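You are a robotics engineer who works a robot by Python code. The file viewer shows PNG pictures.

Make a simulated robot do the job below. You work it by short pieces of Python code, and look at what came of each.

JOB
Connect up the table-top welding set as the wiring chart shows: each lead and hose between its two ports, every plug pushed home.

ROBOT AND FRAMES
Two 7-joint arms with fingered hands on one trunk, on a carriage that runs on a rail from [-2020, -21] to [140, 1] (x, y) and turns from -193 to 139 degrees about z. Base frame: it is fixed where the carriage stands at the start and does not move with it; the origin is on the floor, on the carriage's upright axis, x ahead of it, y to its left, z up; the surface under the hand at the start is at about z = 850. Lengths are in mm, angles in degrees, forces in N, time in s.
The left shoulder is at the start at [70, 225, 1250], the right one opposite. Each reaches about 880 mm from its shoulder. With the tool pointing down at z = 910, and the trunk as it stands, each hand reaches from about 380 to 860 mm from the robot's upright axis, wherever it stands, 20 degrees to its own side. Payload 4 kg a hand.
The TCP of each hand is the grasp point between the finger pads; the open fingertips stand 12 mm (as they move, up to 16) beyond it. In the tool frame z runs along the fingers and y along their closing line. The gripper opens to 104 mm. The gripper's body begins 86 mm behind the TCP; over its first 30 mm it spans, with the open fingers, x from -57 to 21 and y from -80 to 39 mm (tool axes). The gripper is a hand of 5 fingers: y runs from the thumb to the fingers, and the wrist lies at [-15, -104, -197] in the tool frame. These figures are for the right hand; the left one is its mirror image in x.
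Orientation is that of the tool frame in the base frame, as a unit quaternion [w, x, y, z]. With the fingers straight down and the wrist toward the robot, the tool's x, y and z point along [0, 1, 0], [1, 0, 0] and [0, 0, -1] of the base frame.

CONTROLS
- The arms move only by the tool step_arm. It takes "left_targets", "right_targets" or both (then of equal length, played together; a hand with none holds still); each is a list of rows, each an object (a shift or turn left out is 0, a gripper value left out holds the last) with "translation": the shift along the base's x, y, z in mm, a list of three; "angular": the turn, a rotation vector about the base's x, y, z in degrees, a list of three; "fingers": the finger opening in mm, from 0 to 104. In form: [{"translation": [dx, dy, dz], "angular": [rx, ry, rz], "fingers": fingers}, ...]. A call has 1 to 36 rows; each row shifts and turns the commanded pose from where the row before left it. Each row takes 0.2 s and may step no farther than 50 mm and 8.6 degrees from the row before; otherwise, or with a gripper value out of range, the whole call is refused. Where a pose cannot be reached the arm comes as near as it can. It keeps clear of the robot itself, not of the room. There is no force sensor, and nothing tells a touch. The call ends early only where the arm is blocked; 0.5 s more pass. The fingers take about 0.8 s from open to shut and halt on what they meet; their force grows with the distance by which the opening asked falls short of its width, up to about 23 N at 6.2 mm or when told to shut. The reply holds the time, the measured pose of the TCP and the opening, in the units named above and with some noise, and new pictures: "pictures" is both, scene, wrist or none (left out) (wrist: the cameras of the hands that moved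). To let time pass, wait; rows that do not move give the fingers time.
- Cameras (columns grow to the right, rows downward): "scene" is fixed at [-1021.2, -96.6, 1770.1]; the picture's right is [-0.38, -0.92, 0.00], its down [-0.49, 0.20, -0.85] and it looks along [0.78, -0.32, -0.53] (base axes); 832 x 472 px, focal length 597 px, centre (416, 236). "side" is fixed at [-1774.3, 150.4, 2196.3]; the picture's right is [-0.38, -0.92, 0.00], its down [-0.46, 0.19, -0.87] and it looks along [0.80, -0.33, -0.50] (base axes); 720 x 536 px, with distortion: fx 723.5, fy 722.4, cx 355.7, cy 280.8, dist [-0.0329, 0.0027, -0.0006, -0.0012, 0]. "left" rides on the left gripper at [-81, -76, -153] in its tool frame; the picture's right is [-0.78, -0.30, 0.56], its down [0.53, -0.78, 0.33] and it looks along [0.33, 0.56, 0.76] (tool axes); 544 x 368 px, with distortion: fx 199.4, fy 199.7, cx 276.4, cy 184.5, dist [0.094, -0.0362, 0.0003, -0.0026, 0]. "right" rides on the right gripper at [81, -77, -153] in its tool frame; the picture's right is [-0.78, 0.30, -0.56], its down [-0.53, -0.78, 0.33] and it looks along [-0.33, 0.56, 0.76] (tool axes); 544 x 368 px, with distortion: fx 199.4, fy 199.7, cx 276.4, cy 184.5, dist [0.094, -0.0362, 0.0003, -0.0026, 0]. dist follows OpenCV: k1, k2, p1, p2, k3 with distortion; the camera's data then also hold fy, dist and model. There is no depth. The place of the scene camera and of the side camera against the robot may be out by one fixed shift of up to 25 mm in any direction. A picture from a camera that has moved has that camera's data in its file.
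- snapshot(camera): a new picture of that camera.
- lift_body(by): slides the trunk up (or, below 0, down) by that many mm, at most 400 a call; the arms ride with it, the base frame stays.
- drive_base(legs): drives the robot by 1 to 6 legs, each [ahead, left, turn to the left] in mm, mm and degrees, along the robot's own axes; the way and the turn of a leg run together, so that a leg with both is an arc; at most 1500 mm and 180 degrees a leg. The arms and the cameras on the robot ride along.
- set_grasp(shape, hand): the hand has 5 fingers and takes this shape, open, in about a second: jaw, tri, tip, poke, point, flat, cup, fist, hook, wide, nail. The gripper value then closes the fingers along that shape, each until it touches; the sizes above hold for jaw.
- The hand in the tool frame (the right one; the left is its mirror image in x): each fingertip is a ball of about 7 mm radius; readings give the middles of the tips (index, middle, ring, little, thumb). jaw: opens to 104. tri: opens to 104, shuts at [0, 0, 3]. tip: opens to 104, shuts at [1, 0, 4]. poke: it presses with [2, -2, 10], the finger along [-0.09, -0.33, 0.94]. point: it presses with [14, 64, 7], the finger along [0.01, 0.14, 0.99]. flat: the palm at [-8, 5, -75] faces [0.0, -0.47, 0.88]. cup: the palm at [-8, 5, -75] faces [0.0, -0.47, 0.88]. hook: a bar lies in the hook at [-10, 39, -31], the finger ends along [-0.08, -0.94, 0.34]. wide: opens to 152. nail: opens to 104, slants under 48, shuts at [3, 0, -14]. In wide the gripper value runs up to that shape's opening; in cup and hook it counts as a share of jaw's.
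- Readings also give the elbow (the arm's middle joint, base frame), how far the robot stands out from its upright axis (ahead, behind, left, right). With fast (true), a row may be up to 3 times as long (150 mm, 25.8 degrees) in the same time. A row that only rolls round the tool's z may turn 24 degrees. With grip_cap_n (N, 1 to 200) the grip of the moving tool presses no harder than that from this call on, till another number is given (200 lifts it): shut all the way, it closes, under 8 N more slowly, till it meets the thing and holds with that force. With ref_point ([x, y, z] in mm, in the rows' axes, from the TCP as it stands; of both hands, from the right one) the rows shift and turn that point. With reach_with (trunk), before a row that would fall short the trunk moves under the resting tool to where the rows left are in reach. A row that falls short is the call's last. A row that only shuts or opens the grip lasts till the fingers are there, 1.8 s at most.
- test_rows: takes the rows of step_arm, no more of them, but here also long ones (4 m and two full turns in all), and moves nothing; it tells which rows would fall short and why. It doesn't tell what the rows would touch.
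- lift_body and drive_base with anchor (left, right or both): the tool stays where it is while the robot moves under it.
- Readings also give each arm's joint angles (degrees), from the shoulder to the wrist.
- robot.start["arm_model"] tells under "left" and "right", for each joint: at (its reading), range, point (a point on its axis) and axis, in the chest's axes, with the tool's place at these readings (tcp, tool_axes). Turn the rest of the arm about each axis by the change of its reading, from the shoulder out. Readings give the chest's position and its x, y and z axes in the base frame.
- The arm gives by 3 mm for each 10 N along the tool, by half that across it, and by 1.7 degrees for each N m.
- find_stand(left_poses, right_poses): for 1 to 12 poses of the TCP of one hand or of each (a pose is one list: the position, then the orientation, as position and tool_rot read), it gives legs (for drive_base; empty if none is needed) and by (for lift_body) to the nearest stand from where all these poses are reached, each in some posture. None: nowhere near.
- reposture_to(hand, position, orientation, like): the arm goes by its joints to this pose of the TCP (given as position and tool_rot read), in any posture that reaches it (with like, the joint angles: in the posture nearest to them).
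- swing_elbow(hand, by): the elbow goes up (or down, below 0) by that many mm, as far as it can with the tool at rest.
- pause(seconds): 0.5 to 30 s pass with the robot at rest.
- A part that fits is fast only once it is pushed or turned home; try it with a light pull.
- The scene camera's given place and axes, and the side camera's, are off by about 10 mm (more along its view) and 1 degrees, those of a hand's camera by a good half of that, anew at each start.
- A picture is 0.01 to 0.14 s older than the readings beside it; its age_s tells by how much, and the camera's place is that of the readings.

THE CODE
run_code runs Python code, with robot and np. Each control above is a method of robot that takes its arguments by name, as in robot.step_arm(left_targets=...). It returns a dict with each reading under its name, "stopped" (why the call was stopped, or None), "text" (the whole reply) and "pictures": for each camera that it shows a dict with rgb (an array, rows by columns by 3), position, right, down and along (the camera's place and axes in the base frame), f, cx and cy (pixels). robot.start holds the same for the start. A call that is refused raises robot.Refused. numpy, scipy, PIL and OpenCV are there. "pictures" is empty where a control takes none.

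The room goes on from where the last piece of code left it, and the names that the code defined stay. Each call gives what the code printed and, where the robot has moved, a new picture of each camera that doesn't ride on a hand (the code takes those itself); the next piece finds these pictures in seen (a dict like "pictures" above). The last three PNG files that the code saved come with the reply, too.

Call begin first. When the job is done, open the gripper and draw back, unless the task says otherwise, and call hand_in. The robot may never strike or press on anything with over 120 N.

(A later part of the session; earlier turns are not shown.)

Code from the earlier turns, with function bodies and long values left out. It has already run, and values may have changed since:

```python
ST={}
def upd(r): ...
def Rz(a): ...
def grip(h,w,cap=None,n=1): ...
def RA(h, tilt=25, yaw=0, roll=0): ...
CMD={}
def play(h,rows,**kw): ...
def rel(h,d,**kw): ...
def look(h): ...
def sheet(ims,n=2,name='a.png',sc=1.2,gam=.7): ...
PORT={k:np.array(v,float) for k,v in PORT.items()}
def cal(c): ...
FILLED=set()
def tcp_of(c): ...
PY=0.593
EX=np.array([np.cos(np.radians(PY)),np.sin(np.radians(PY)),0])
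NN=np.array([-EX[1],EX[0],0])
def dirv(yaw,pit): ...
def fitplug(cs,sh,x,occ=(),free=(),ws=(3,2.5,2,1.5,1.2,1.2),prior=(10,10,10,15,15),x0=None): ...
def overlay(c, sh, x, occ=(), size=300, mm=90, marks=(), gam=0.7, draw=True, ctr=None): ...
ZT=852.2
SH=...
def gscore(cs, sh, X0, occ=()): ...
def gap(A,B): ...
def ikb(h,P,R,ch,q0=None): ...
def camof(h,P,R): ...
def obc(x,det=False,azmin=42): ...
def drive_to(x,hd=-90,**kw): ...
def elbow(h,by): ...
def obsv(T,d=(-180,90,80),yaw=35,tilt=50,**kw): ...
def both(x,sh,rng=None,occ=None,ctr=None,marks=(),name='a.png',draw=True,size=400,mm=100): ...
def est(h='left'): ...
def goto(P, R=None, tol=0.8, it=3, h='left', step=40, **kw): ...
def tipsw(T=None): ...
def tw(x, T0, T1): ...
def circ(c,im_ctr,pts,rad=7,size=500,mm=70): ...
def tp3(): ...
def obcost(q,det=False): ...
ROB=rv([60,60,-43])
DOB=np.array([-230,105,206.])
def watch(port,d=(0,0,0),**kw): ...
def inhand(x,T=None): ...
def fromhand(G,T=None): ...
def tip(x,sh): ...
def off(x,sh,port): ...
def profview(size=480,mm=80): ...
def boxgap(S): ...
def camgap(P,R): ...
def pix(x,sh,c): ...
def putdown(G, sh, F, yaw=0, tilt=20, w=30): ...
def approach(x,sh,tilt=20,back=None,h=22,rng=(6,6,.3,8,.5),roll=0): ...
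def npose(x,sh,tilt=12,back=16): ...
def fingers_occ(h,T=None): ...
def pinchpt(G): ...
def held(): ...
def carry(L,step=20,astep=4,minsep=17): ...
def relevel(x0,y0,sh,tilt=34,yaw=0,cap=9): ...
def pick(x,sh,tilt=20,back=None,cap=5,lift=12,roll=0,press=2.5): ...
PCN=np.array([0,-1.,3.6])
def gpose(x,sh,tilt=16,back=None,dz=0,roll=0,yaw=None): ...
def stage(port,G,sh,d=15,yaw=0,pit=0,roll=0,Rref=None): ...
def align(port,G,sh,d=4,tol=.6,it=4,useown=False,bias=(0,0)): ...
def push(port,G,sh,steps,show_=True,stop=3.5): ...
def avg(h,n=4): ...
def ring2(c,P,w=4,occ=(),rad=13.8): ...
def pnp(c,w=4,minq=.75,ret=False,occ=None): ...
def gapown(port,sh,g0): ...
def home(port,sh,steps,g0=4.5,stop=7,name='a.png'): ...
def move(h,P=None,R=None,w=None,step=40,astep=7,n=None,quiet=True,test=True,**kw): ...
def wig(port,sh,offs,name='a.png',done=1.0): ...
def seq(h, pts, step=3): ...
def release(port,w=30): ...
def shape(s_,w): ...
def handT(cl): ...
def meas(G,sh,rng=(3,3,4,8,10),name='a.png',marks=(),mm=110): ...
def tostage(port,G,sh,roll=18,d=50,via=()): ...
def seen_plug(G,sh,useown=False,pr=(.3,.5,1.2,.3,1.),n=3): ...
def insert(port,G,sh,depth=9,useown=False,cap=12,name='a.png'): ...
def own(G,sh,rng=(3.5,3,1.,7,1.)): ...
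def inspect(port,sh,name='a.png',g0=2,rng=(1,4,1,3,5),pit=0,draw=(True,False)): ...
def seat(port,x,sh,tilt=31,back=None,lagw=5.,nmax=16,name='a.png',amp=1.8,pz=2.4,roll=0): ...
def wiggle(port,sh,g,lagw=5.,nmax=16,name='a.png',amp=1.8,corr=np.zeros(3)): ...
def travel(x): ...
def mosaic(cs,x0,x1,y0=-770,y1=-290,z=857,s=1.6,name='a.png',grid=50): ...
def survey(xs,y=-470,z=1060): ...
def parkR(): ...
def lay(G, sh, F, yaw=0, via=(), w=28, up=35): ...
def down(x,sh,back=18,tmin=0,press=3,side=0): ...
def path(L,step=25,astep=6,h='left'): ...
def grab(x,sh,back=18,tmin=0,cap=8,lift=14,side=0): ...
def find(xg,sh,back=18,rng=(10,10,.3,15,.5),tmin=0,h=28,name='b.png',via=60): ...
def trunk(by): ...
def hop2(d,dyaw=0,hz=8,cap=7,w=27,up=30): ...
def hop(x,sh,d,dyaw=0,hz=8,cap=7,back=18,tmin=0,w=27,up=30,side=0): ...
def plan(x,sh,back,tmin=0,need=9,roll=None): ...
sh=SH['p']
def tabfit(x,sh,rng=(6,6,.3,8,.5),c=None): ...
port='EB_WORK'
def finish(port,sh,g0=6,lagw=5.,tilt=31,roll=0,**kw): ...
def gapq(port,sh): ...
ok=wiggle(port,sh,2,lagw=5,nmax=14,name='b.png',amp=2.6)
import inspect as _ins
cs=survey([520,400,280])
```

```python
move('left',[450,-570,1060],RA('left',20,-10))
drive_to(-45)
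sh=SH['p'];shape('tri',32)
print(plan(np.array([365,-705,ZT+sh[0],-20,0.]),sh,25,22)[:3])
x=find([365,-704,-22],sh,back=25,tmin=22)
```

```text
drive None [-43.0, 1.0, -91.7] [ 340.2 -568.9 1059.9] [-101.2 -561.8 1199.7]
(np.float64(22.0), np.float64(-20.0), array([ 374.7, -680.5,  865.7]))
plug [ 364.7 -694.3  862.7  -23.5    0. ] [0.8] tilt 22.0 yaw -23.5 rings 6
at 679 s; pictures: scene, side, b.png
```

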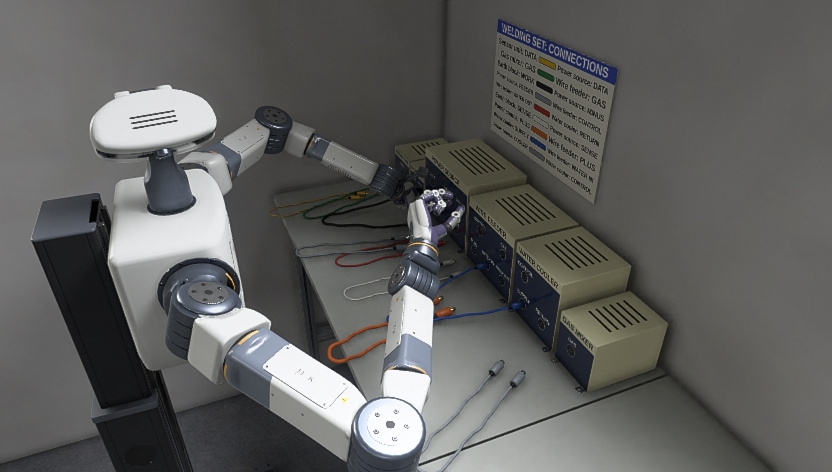

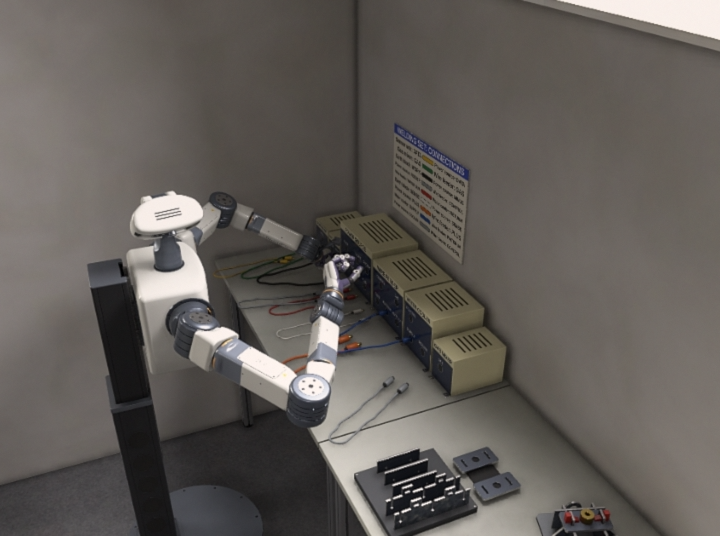

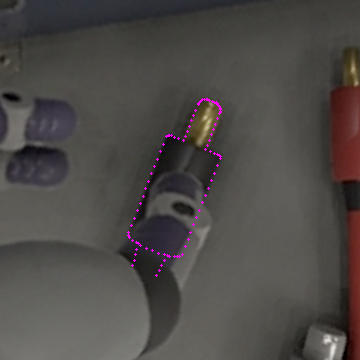

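```python
port='PS_MINUS'
G=grab(x,sh,25,22,cap=10)
G=tostage(port,G,sh,roll=10,d=26,via=[(CMD['left'][0]+[0,15,15],None)])
```

```text
down: tilt 22.0 err [-1.7  0.5 -0.7] pinch [0.  0.  3.2] back 23.2
lifted: tips [[-7.6, 12.2, 3.6], [9.2, 14.2, 4.0], [0.4, -19.1, 3.0]]
gaps [np.float64(46.6), np.float64(31.1), np.float64(26.7), np.float64(18.2)]
carried; tips apart 30.0 width 15.6
stage off [-6.6 26.5  0.9 -4.   0.7] [0.8 0.8] pinch [ 0.  -2.4  4.6] rings [5, 4]
at 691 s; pictures: scene, side, a.png
```

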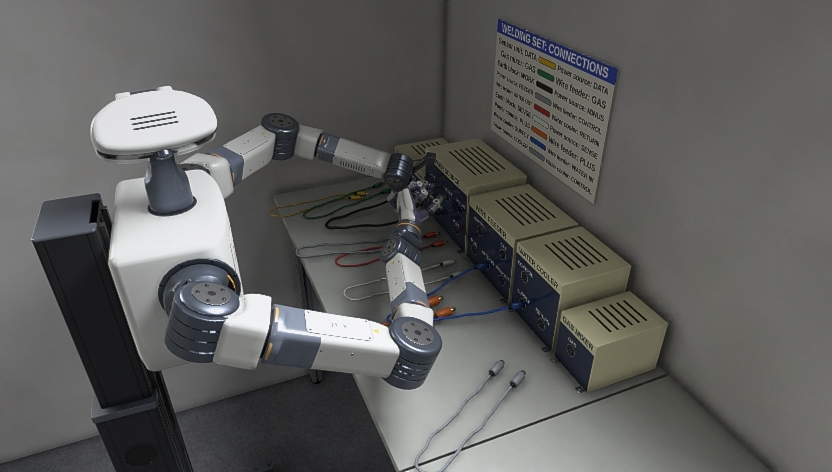

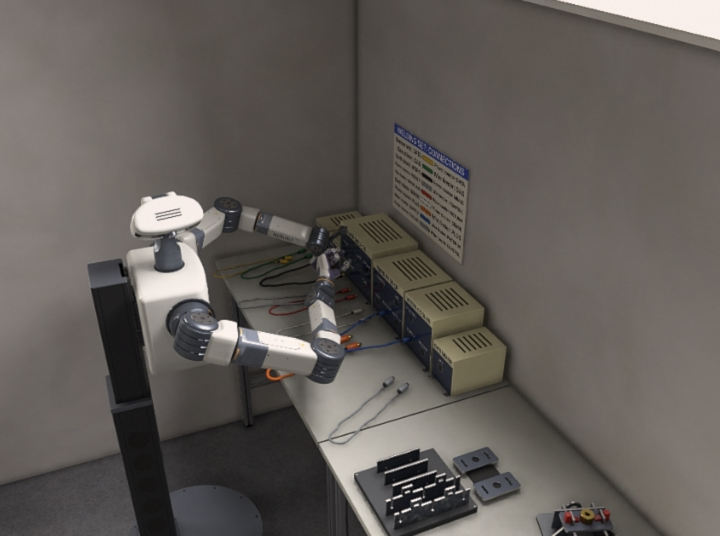

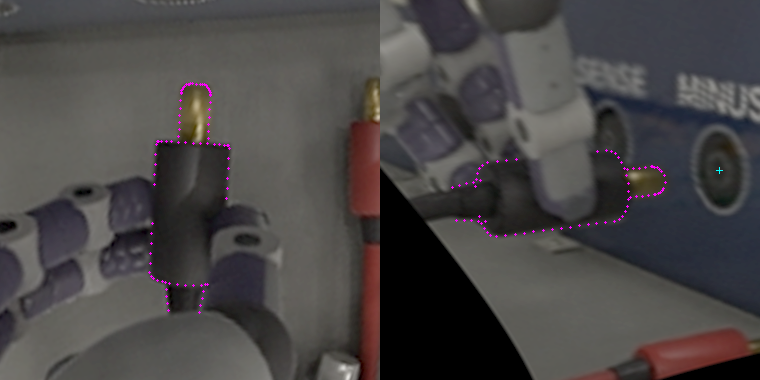

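```python
r_=insert(port,G,sh,depth=9,useown=True);print(r_)
```

```text
off [ 1.4  8.3  2.2 -0.2  0.5] by readings [0.8 8.3 1.6] [0.8 0.9] 30.2
 off [ 0.1  4.2 -1.6 -0.2  0.3] by readings [-0.1  4.5 -1.5] [0.8 0.7] 30.2
 off [-1.4  5.  -0.8  2.3 -2. ] by readings [-1.8  4.5 -1.8] [0.7 0.7] 30.2
 off [ 1.4  2.8 -0.7  1.8 -1.8] by readings [-0.1  2.7 -0.1] [0.8 0.8] 30.2
 off [-0.2  3.   0.4  2.2 -1.9] by readings [-1.1  2.9  0.3] [0.8 0.8] 31.8
  in -1.2 lag 2.2 apart 31.8;  in 1.3 lag 2.7 apart 31.8;  in 4.4 lag 2.1 apart 31.8;  in 5.0 lag 4.0 apart 30.9;  in 8.8 lag 2.2 apart 29.8;  in 8.0 lag 3.0 apart 28.7;  in 8.9 lag 2.6 apart 28.9;
(np.float64(8.890564808212977), np.float64(2.609435191787023))
at 701 s; pictures: scene, side, a.png
```

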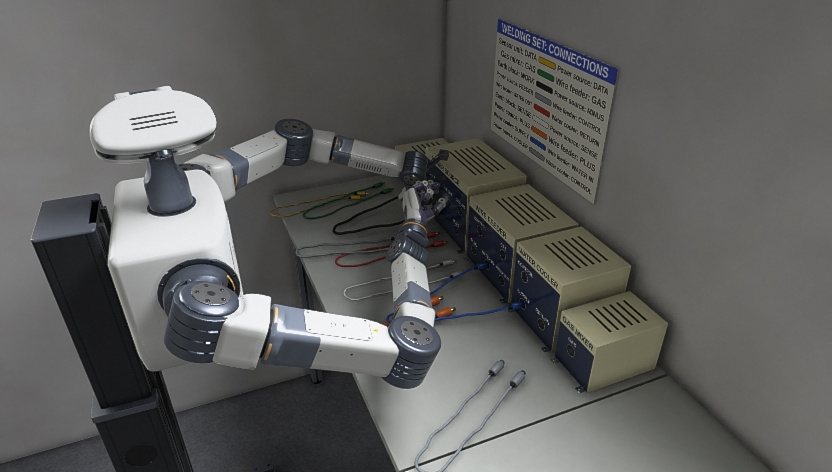

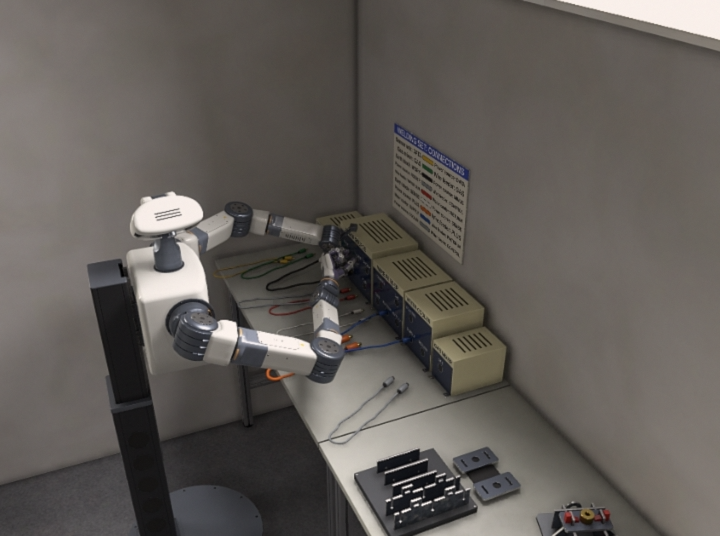

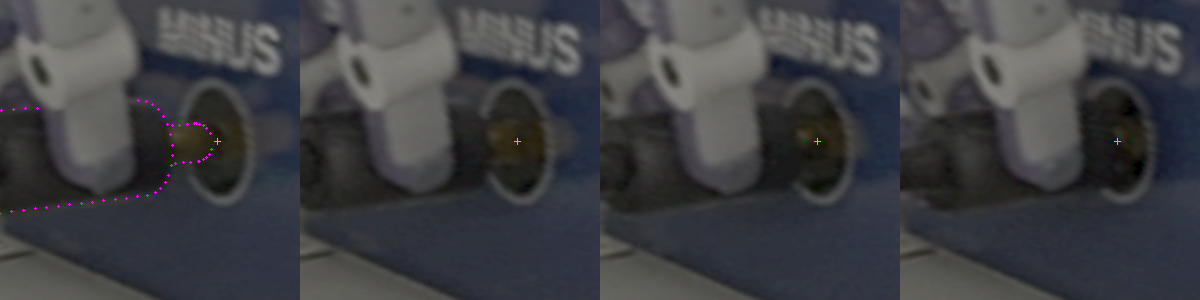

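```python
x=finish(port,sh,g0=7,back=25,amp=2.6,nmax=20)
```

```text
PS_MINUS gap 6.7 off [ 0.4  6.8 -0.7] [-0.6  3.8] [0.8 0.7]
gap,lag [(7.0, 1.6), (6.5, 4.6), (5.5, 4.1), (5.3, 4.2), (5.3, 5.5), (4.5, 4.3), (4.7, 5.2), (4.5, 4.7), (3.0, 4.2), (1.8, 4.6), (1.8, 4.6), (1.5, 3.5), (-0.3, 4.7), (-0.3, 4.2), (-0.3, 5.3)] apart 30.4
seated True
PS_MINUS gap -0.6 off [ 0.1 -0.6  0.1] [0.5 0.5] [0.8 0.8]
at 730 s; pictures: scene, side, b.png, a.png
```

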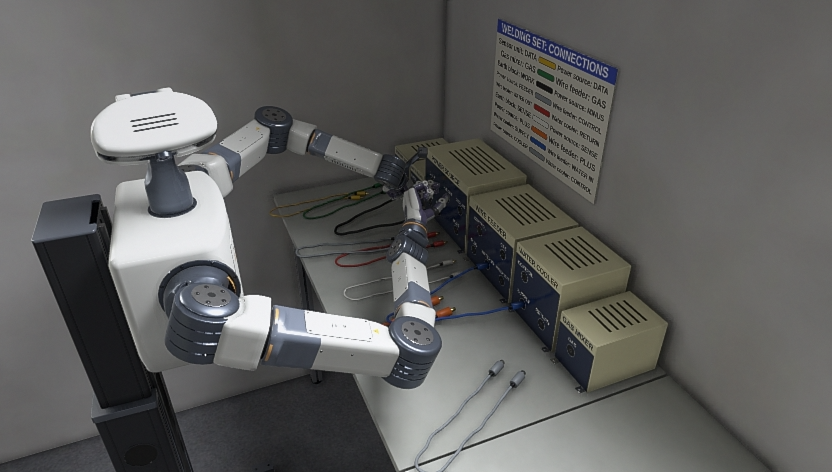

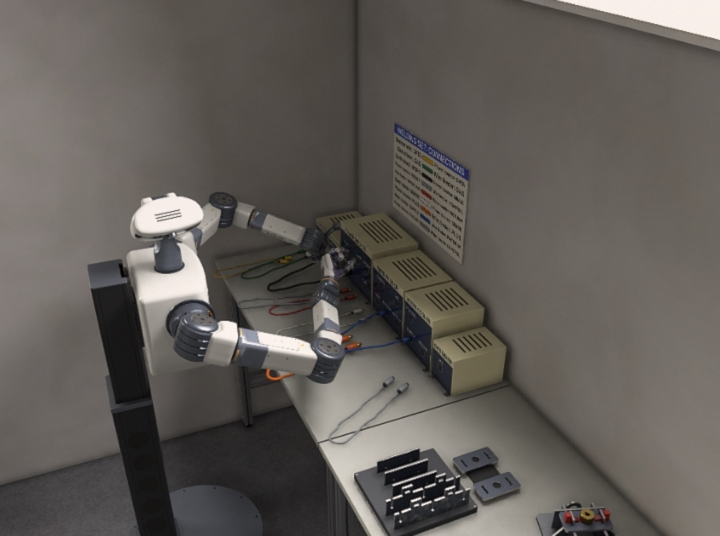

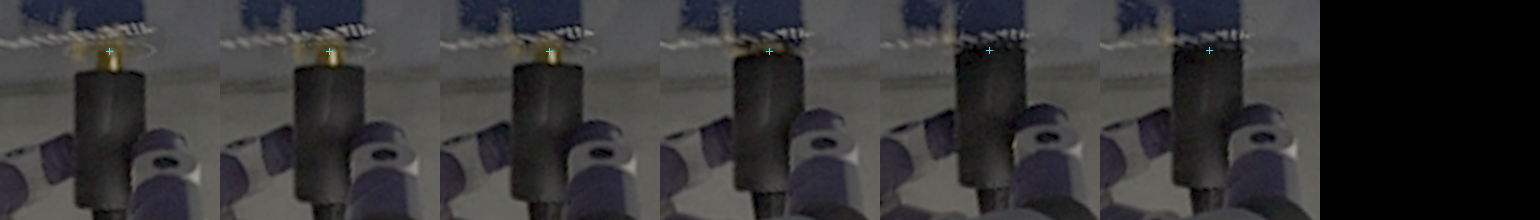

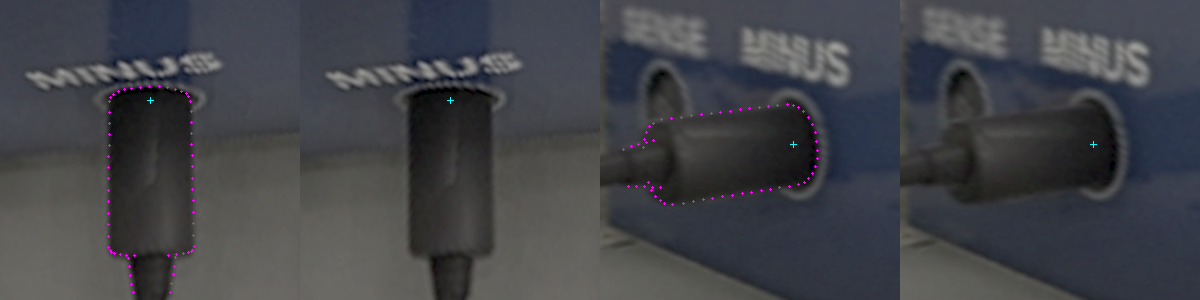

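```python
travel(-215)
sh=SH['w'];shape('tri',26)
x=find([163,-695,0],sh,back=17)
print(plan(np.array([212,-632,ZT+sh[0],-5,0.]),sh,17)[:2],plan(np.array([160,-632,ZT+sh[0],-5,0.]),sh,17)[:2])
```

```text
drive None [-212.0, -2.7, -91.3] [ 219.1 -568.7 1082.4] [-122.6 -558.4 1200.6]
plug [ 163.4 -693.8  858.9    2.5    0. ] [0.7] tilt 12.0 yaw -3.5 rings 4
(np.float64(0.0), np.float64(-5.0)) (np.float64(0.0), np.float64(-5.0))
at 741 s; pictures: scene, side, b.png
```

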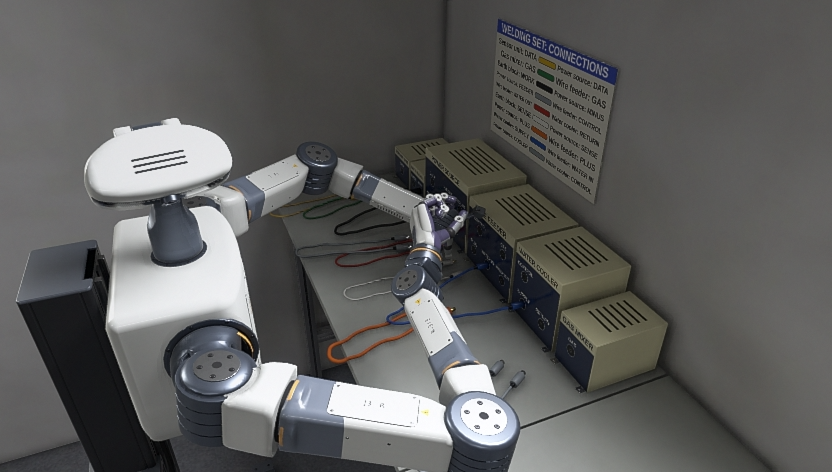

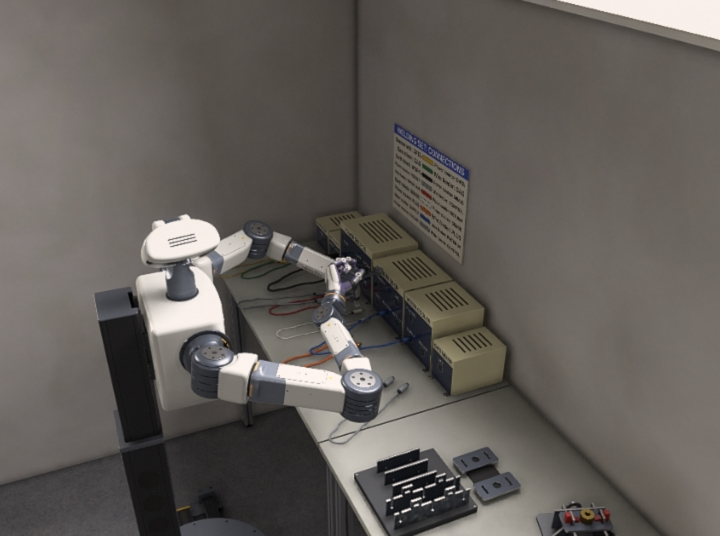

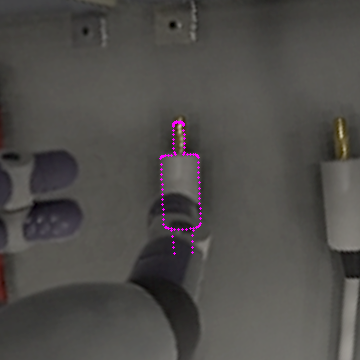

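```python
print([(y,plan(np.array([205,y,ZT+sh[0],0,0.]),sh,17)[:2]) for y in(-680,-670,-660,-650,-640)])
xw1=hop(x,sh,(40,48),0,back=17)
x=find([105,-693,0],sh,back=17,name='a.png',via=40)
```

```text
[(-680, (np.float64(7.0), np.float64(-6.0))), (-670, (np.float64(4.0), np.float64(-6.0))), (-660, (np.float64(1.0), np.float64(-6.0))), (-650, (np.float64(0.0), np.float64(-3.0))), (-640, (np.float64(0.0), np.float64(0.0)))]
down: tilt 12.0 err [-1.1  0.2 -0.1] pinch [0.  0.2 5.6] back 15.2
hop: tips apart at the end 9.7
plug [ 106.1 -695.4  858.9    8.1    0. ] [0.7] tilt 16.0 yaw 2.1 rings 3
at 752 s; pictures: scene, side, a.png
```

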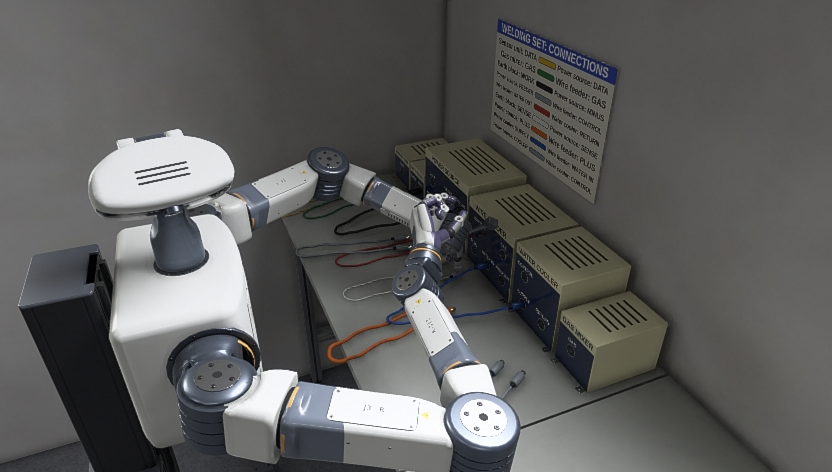

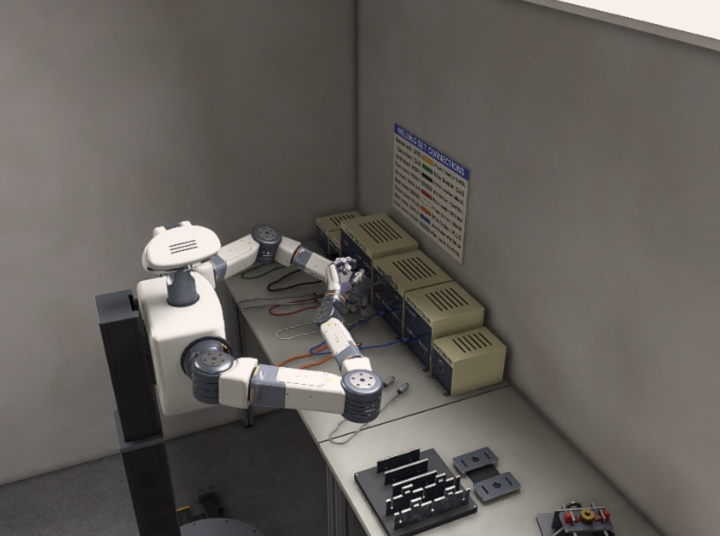

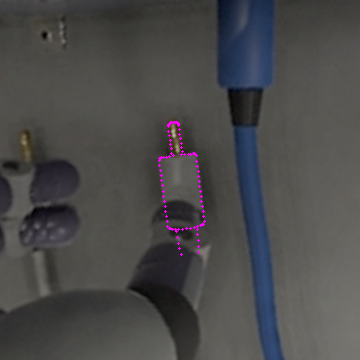

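```python
move('left',[170,-640,960],RA('left',10,-10))
cs=survey([290,200],y=-520,z=1000)
mosaic(cs,0,440,s=2.2,y1=-330)
```

```text
at 756 s; pictures: scene, side, a.png
```

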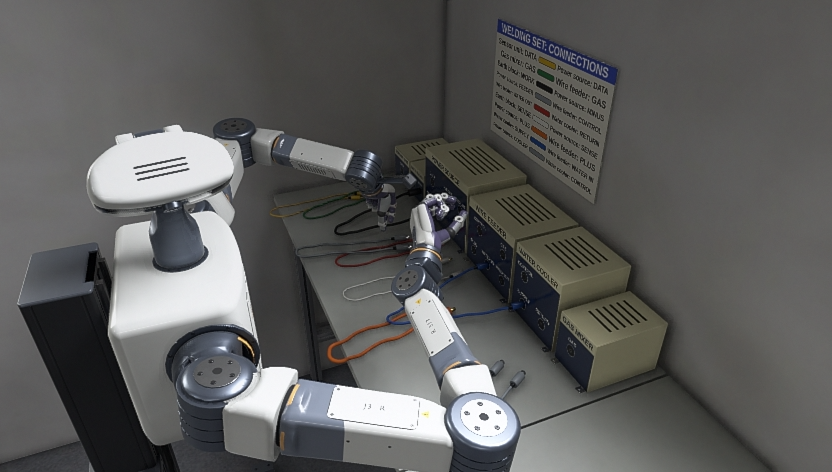

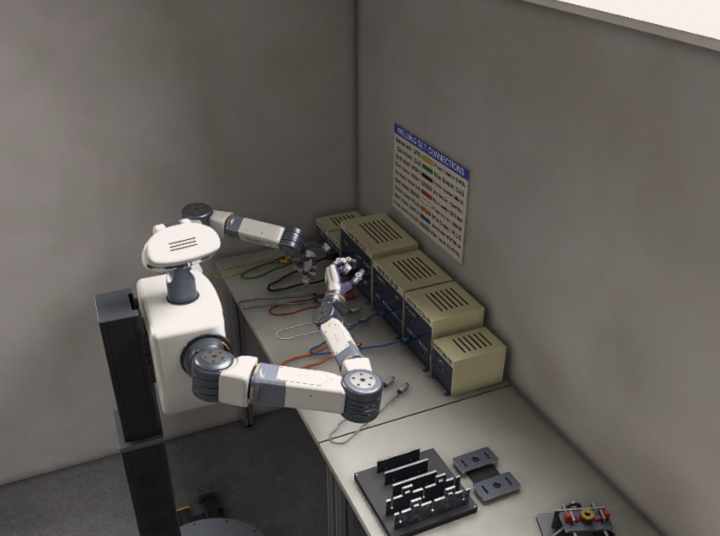

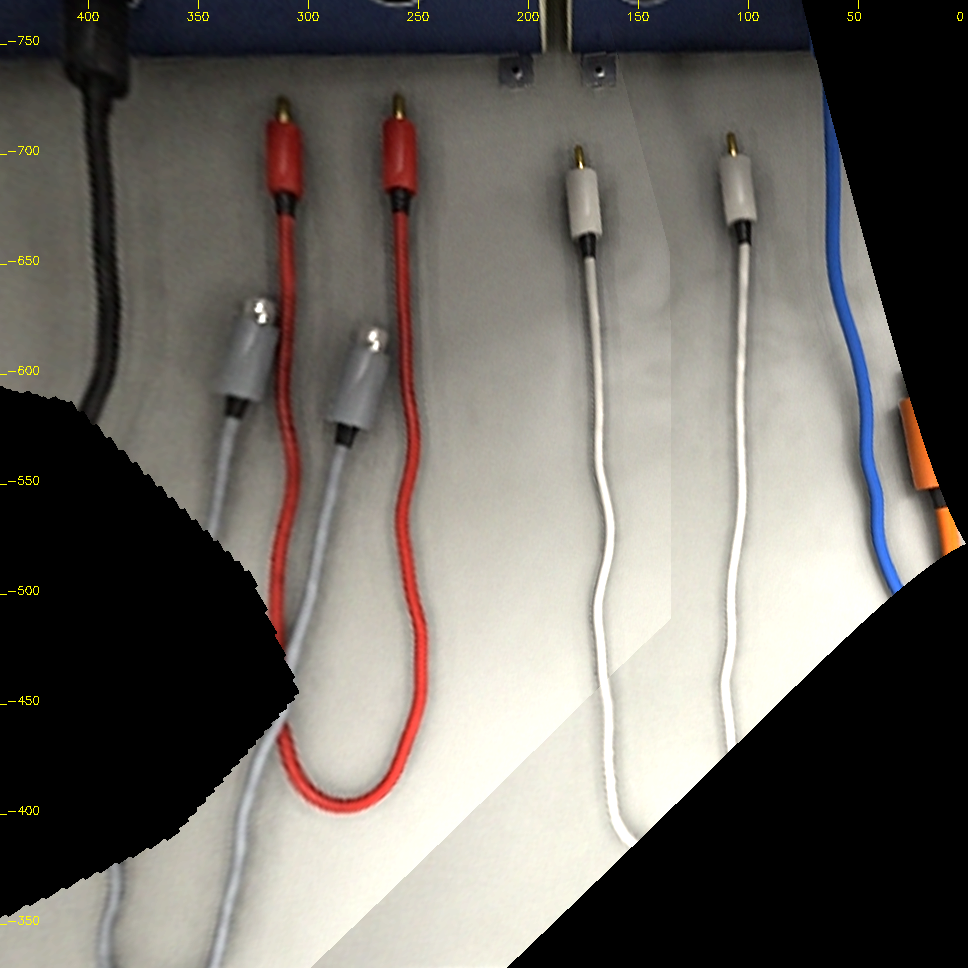

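```python
def drag2(d,dyaw=0,cap=6,w=27,up=30,dz=1.):
    p,R=CMD['left'];R2=Rz(dyaw)@R;q=p+[d[0],d[1],dz]
    gm=min(camgap(p+(q-p)*u,Rz(dyaw*u)@R) for u in np.linspace(.1,1,10));assert gm>6,gm
    rows,end=path([(q,R2)],step=14,astep=4)
    grip('left',0,cap=cap);h0=held();play('left',rows);CMD['left']=end;h=held();zz=est()[2]-q[2];grip('left',w,cap=200);rel('left',[0,0,up],step=15);print('drag: tips apart',round(h0,1),round(h,1),'press',round(zz,1))
def drag(x,sh,d,dyaw=0,cap=6,back=17,tmin=0,w=27,up=30,side=0):
    down(x,sh,back,tmin,side=side);drag2(d,dyaw,cap,w,up);return np.r_[x[0]+d[0],x[1]+d[1],x[3]+dyaw]
x=find([175,-690,4],sh,back=16)
xw1=drag(x,sh,(35,48),-8,back=16)
x=find(xw1,sh,back=16,name='a.png',via=0)
```

```text
plug [ 175.7 -689.1  858.9    4.3   -0. ] [0.7] tilt 12.0 yaw -1.7 rings 4
down: tilt 12.0 err [-1.4 -0.1 -0.2] pinch [ 0.  -0.   5.3] back 12.4
drag: tips apart 22.7 21.8 press 1.1
plug [ 207.6 -640.5  858.9   -4.1   -0. ] [0.8] tilt 0.0 yaw -4.1 rings 3
at 768 s; pictures: scene, side, b.png, a.png
```

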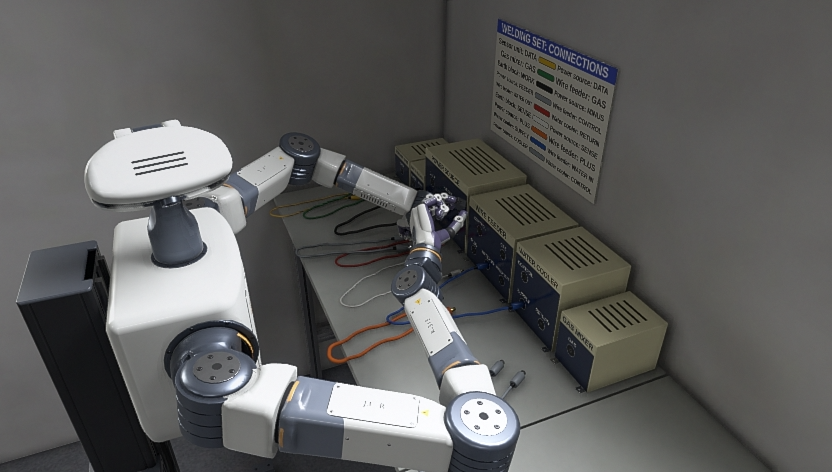

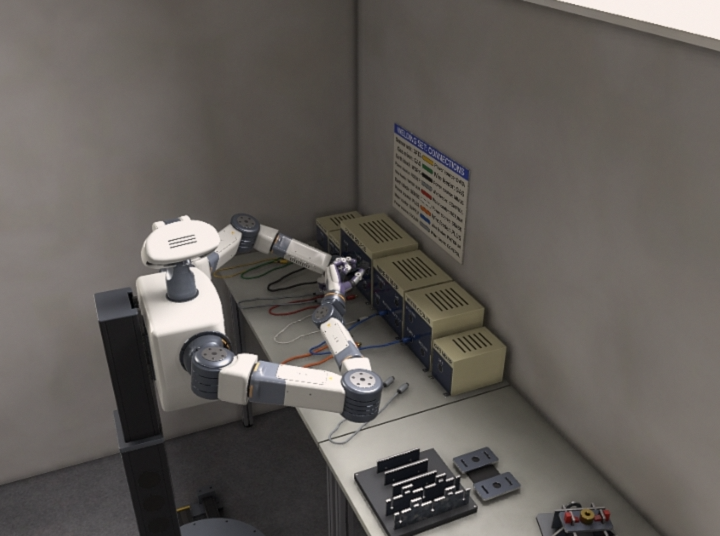

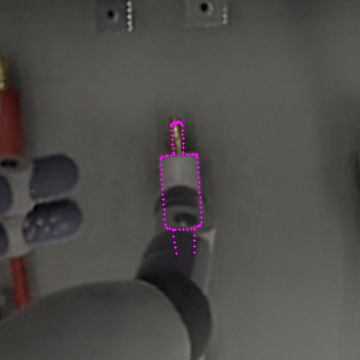

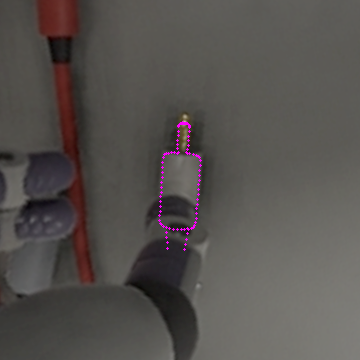

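```python
xw1=x.copy()
x=find([106,-695,7],sh,back=16,via=40)
xw2=drag(x,sh,(42,55),-10,back=16)
x=find([xw1[0],xw1[1],xw1[3]],sh,back=16,name='a.png',via=40)
```

```text
plug [ 114.3 -695.1  858.9    6.9   -0. ] [0.8] tilt 15.0 yaw 0.9 rings 3
down: tilt 15.0 err [-1.3  0.5 -0.7] pinch [ 0.  -1.3  5.3] back 14.5
drag: tips apart 23.2 23.1 press 0.2
plug [ 211.1 -639.8  858.9    4.4    0. ] [0.6] tilt 0.0 yaw 4.4 rings 3
at 782 s; pictures: scene, side, b.png, a.png
```

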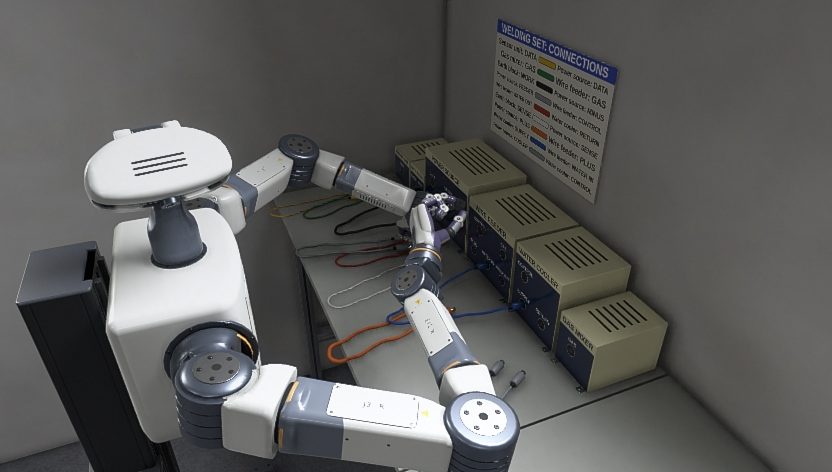

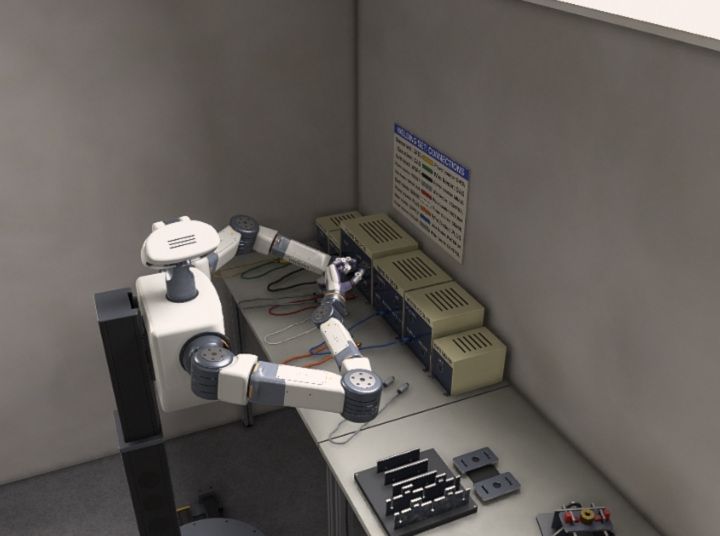

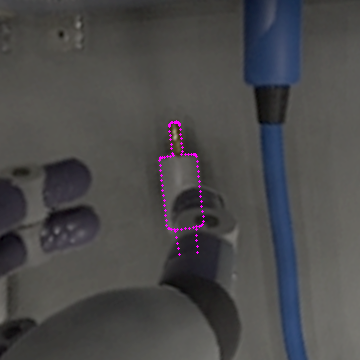

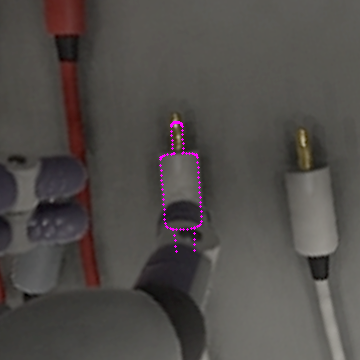

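```python
c=pnp(avg('left',5))
x2,c,sc_=tabfit([152,-638,0,3,0],sh,(12,8,.3,12,.5),c);print(x2,sc_)
s3=sh.copy();s3[1]=28.6;s3[3]=13.5
x3,s4,sc_=fitplug([c],s3,x2,(),free=(0,1,2,3),ws=(2,1.5,1.2,1.2),prior=(5,5,.03,8,.03));print(x3,s4,sc_)
sheet([overlay(c,sh,x2,(),450,70),overlay(c,s4,x3,(),450,70),overlay(c,s4,x3,(),450,70,draw=False)],3,'a.png',1,gam=1)
```

```text
[ 164.8 -638.4  858.9   10.7    0. ] [0.8]
[ 164.8 -638.6  858.9   10.5    0. ] [ 6.9 26.1  0.8 12.1  4.1  3.2 10. ] [0.8]
at 782 s; pictures: a.png
```

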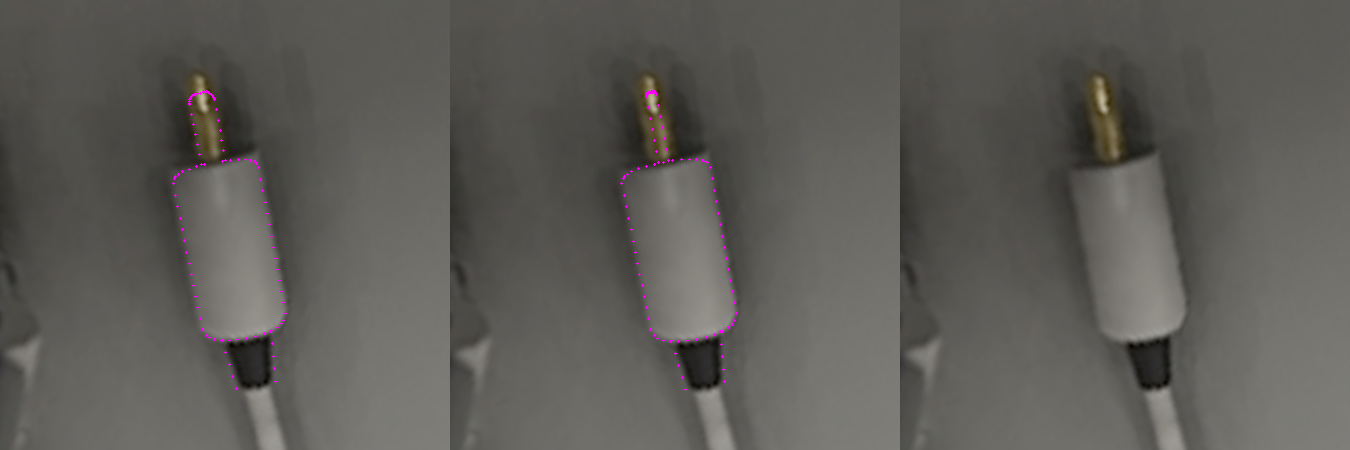

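```python
SH['w']=np.array([6.8,26.4,2.1,15.,3.6,2.4,7.5]);sh=SH['w']
x,c,sc_=tabfit(x,sh,(3,3,.3,6,.5),c);print(x,sc_)
G=grab(x,sh,14,0,cap=8)
if held()>20:
    carry([([240,-600,930],None),([255,-590,965],RA('left',0,-5,0))],step=16,minsep=19)
    if held()>20:
        drive_to(114);print(held())
```

```text
[ 211.  -640.1  859.     4.8    0. ] [0.8]
down: tilt 0.0 err [-0.8  0.4 -0.8] pinch [ 0.  -0.8  3.1] back 13.8
lifted: tips [[-7.4, 5.7, 2.5], [9.3, 3.1, 3.5], [0.0, -6.5, 0.9]]
at 790 s; pictures: scene, side
```

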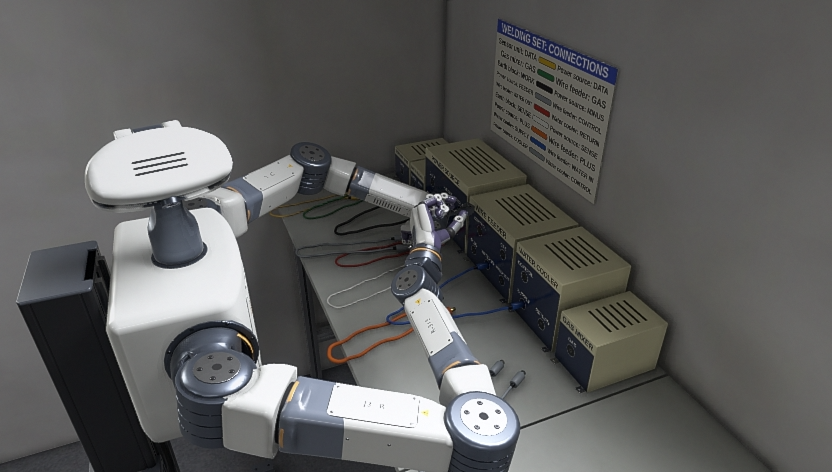

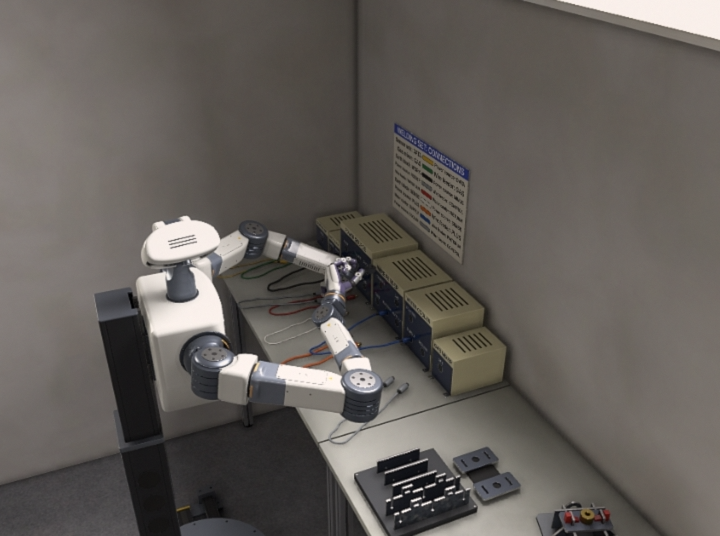

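```python
c=pnp(avg('left',2));im0=overlay(c,sh,x,(),450,90)
grip('left',26,cap=200);rel('left',[0,0,14],step=8)
c=pnp(avg('left',2));x2,c,sc_=tabfit(x,sh,(10,10,.3,20,.5),c);print(x2,sc_)
sheet([im0,overlay(c,sh,x2,(),450,90)],2,'a.png',1,gam=1)
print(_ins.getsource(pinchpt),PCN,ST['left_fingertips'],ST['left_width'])
```

```text
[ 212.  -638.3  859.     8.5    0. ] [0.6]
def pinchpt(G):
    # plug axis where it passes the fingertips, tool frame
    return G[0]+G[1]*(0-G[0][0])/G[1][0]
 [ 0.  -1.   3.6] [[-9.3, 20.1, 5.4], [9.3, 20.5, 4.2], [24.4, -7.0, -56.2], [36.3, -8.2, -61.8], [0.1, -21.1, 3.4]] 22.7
at 791 s; pictures: scene, side, a.png
```

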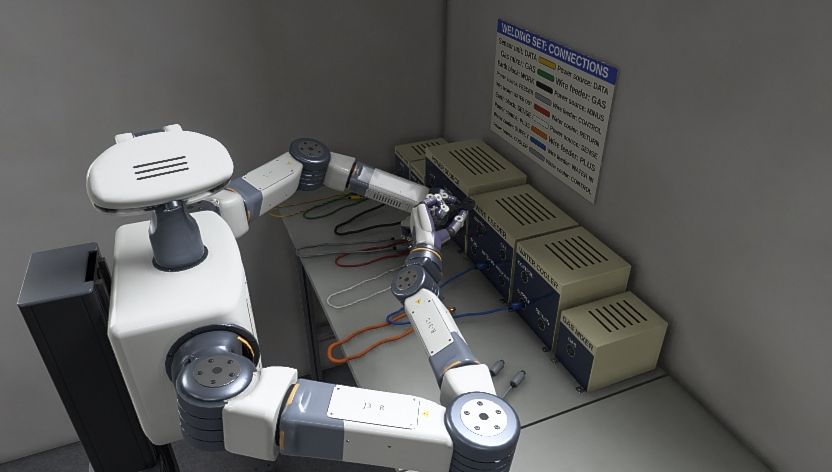

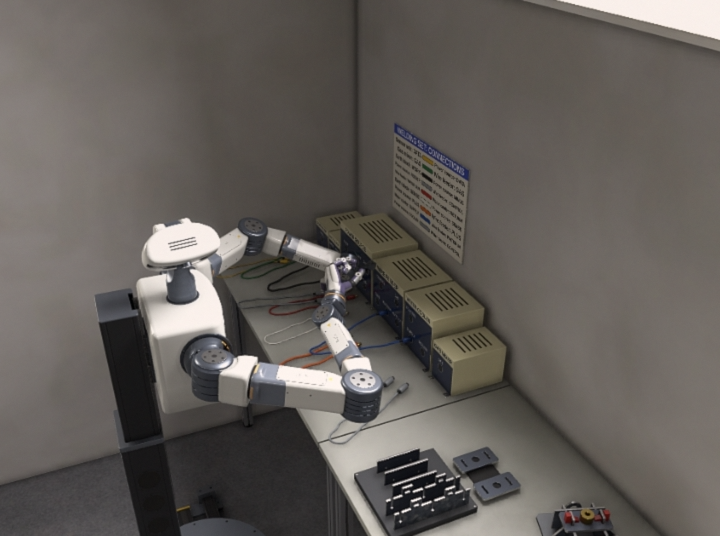

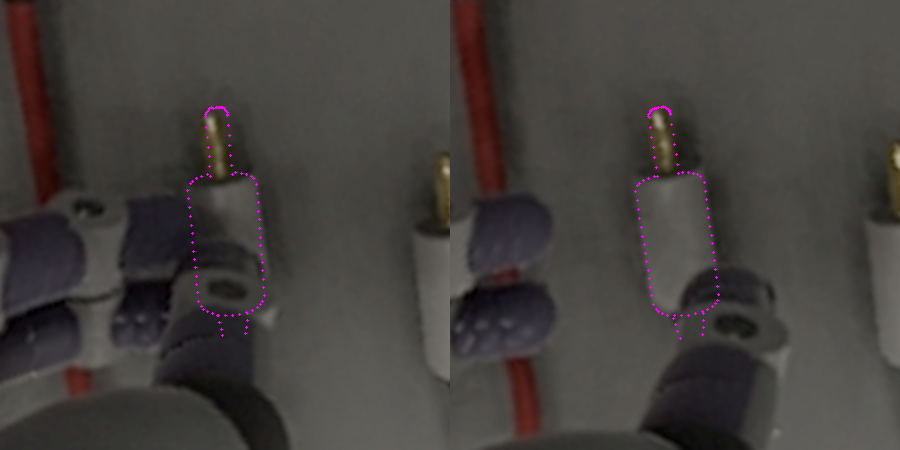

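```python
xw1=x2.copy()
move('left',[212,-620,910],RA('left',0,0))
upd(robot.set_grasp(shape='nail',hand='left'))
move('right',[-20,-600,1090],ROB)
ims=[]
for w in (48,34,24,14,0):
    grip('left',w,cap=200,n=2);print(w,ST['left_width'],ST['left_fingertips'])
    if w in(24,14,0):
        cl=cal(look('left'));cr=cal(look('right'));xx=np.r_[CMD['left'][0],0,0]
        ims+=[overlay(cl,sh,xx,(),360,170,draw=False),overlay(cr,sh,xx,(),360,170,draw=False)]
sheet(ims[0::2]+ims[1::2],3,'a.png',1,gam=1)
```

```text
48 47.6 [[-2.1, 31.4, -14.1], [9.3, -3.3, -47.3], [25.5, -6.2, -55.2], [36.3, -8.2, -61.8], [-1.4, -30.5, -14.3]]
34 33.7 [[-1.8, 23.4, -14.2], [9.3, -3.3, -47.3], [25.5, -6.2, -55.2], [36.7, -8.0, -61.1], [-1.9, -24.7, -14.9]]
24 23.6 [[-1.7, 19.6, -13.8], [9.3, -3.3, -47.3], [25.5, -6.2, -55.2], [35.7, -7.9, -62.4], [-2.0, -19.6, -15.8]]
14 13.4 [[-3.6, 15.0, -13.5], [9.3, -3.3, -47.3], [25.5, -6.2, -55.2], [35.5, -8.0, -60.7], [-2.9, -14.2, -14.9]]
0 0.0 [[-4.5, 3.9, -15.3], [8.3, -3.6, -53.1], [25.5, -7.0, -60.4], [35.8, -7.9, -65.5], [-2.9, -7.5, -15.8]]
at 802 s; pictures: scene, side, a.png
```

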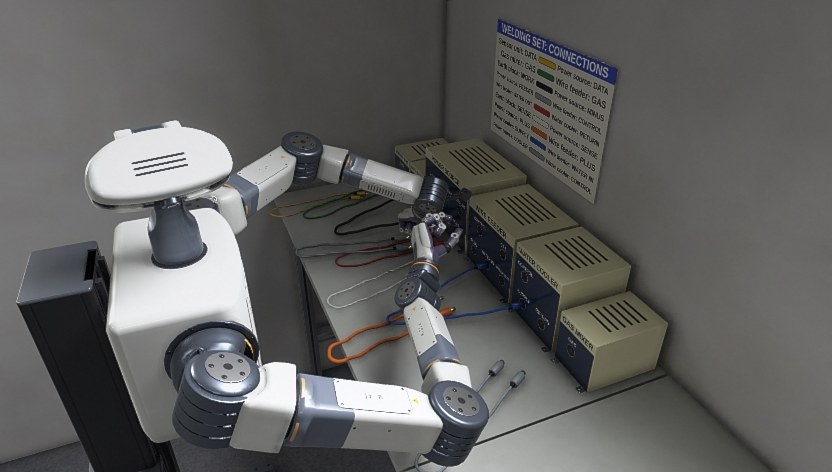

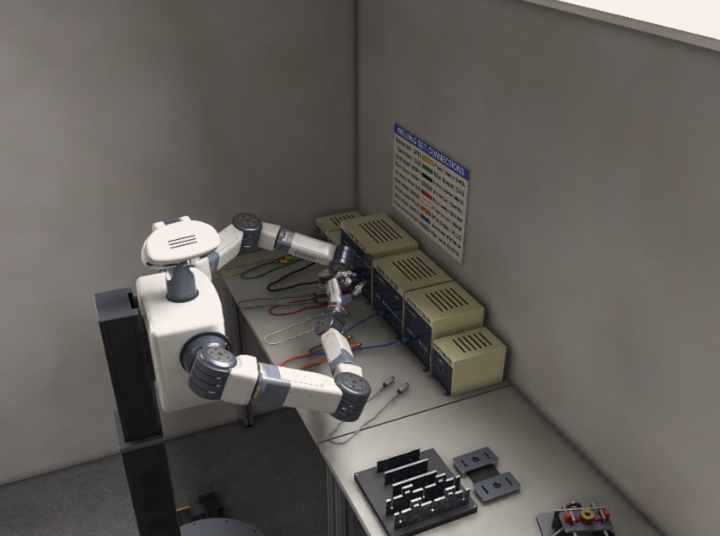

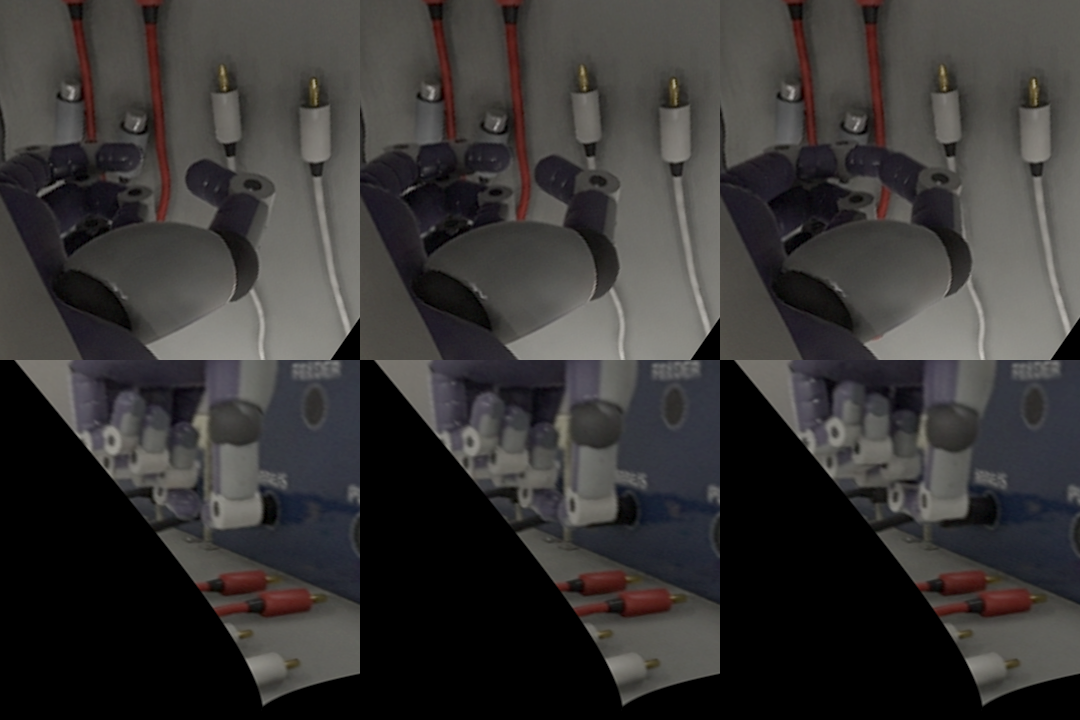

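```python
def ndown(x,sh,back=16,tilt=0,press=2.,w=24):
    grip('left',w,cap=200)
    R=RA('left',tilt,x[3],-1.5);Gp=x[:3]-dirv(x[3],0)*back;Gp[2]=ZT+7.5;P=Gp-R@np.array([-2,0,-14.6])
    assert camgap(P,R)>8,camgap(P,R)
    move('left',P+[0,0,22],R,step=15);goto(P+[0,0,6],R,step=10,it=2)
    for k in range(6):
        rel('left',[0,0,-2.],test=False);lag=est()[2]-CMD['left'][0][2]
        if k==0: l0=lag
        print(' z',round(est()[2]-P[2],1),'lag',round(lag-l0,1),end=';')
        if lag-l0>press or k==5: break
    print(tp3())
    x,c,sc_=tabfit(x,sh,(3,3,.3,4,.5),pnp(look('left')));T=handT(c);G=inhand(x,T);print('G',G,pinchpt(G),sc_)
    return G
G=ndown(xw1,sh)
grip('left',0,cap=5);print(tp3())
ims=[]
for k in range(4):
    if k<2: rel('left',[0,0,8],step=8,test=False)
    else: upd(robot.pause(seconds=2.))
    print(ST.get('time'),tp3(),round(held(),1))
    cl=cal(look('left'));cr=cal(look('right'));xx=fromhand(G)
    ims+=[overlay(cl,sh,xx,(),330,90,draw=False),overlay(cr,sh,xx,(),330,90,draw=False)]
    if held()<18: break
sheet(ims[0::2]+ims[1::2],len(ims)//2,'a.png',1,gam=1)
```

```text
Traceback (most recent call last):
  File "code107", line 14, in <module>
    G=ndown(xw1,sh)
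  File "code107", line 4, in ndown
    assert camgap(P,R)>8,camgap(P,R)
           ^^^^^^^^^^^^^
AssertionError: 7.825279107652364
at 803 s; pictures: scene, side
```

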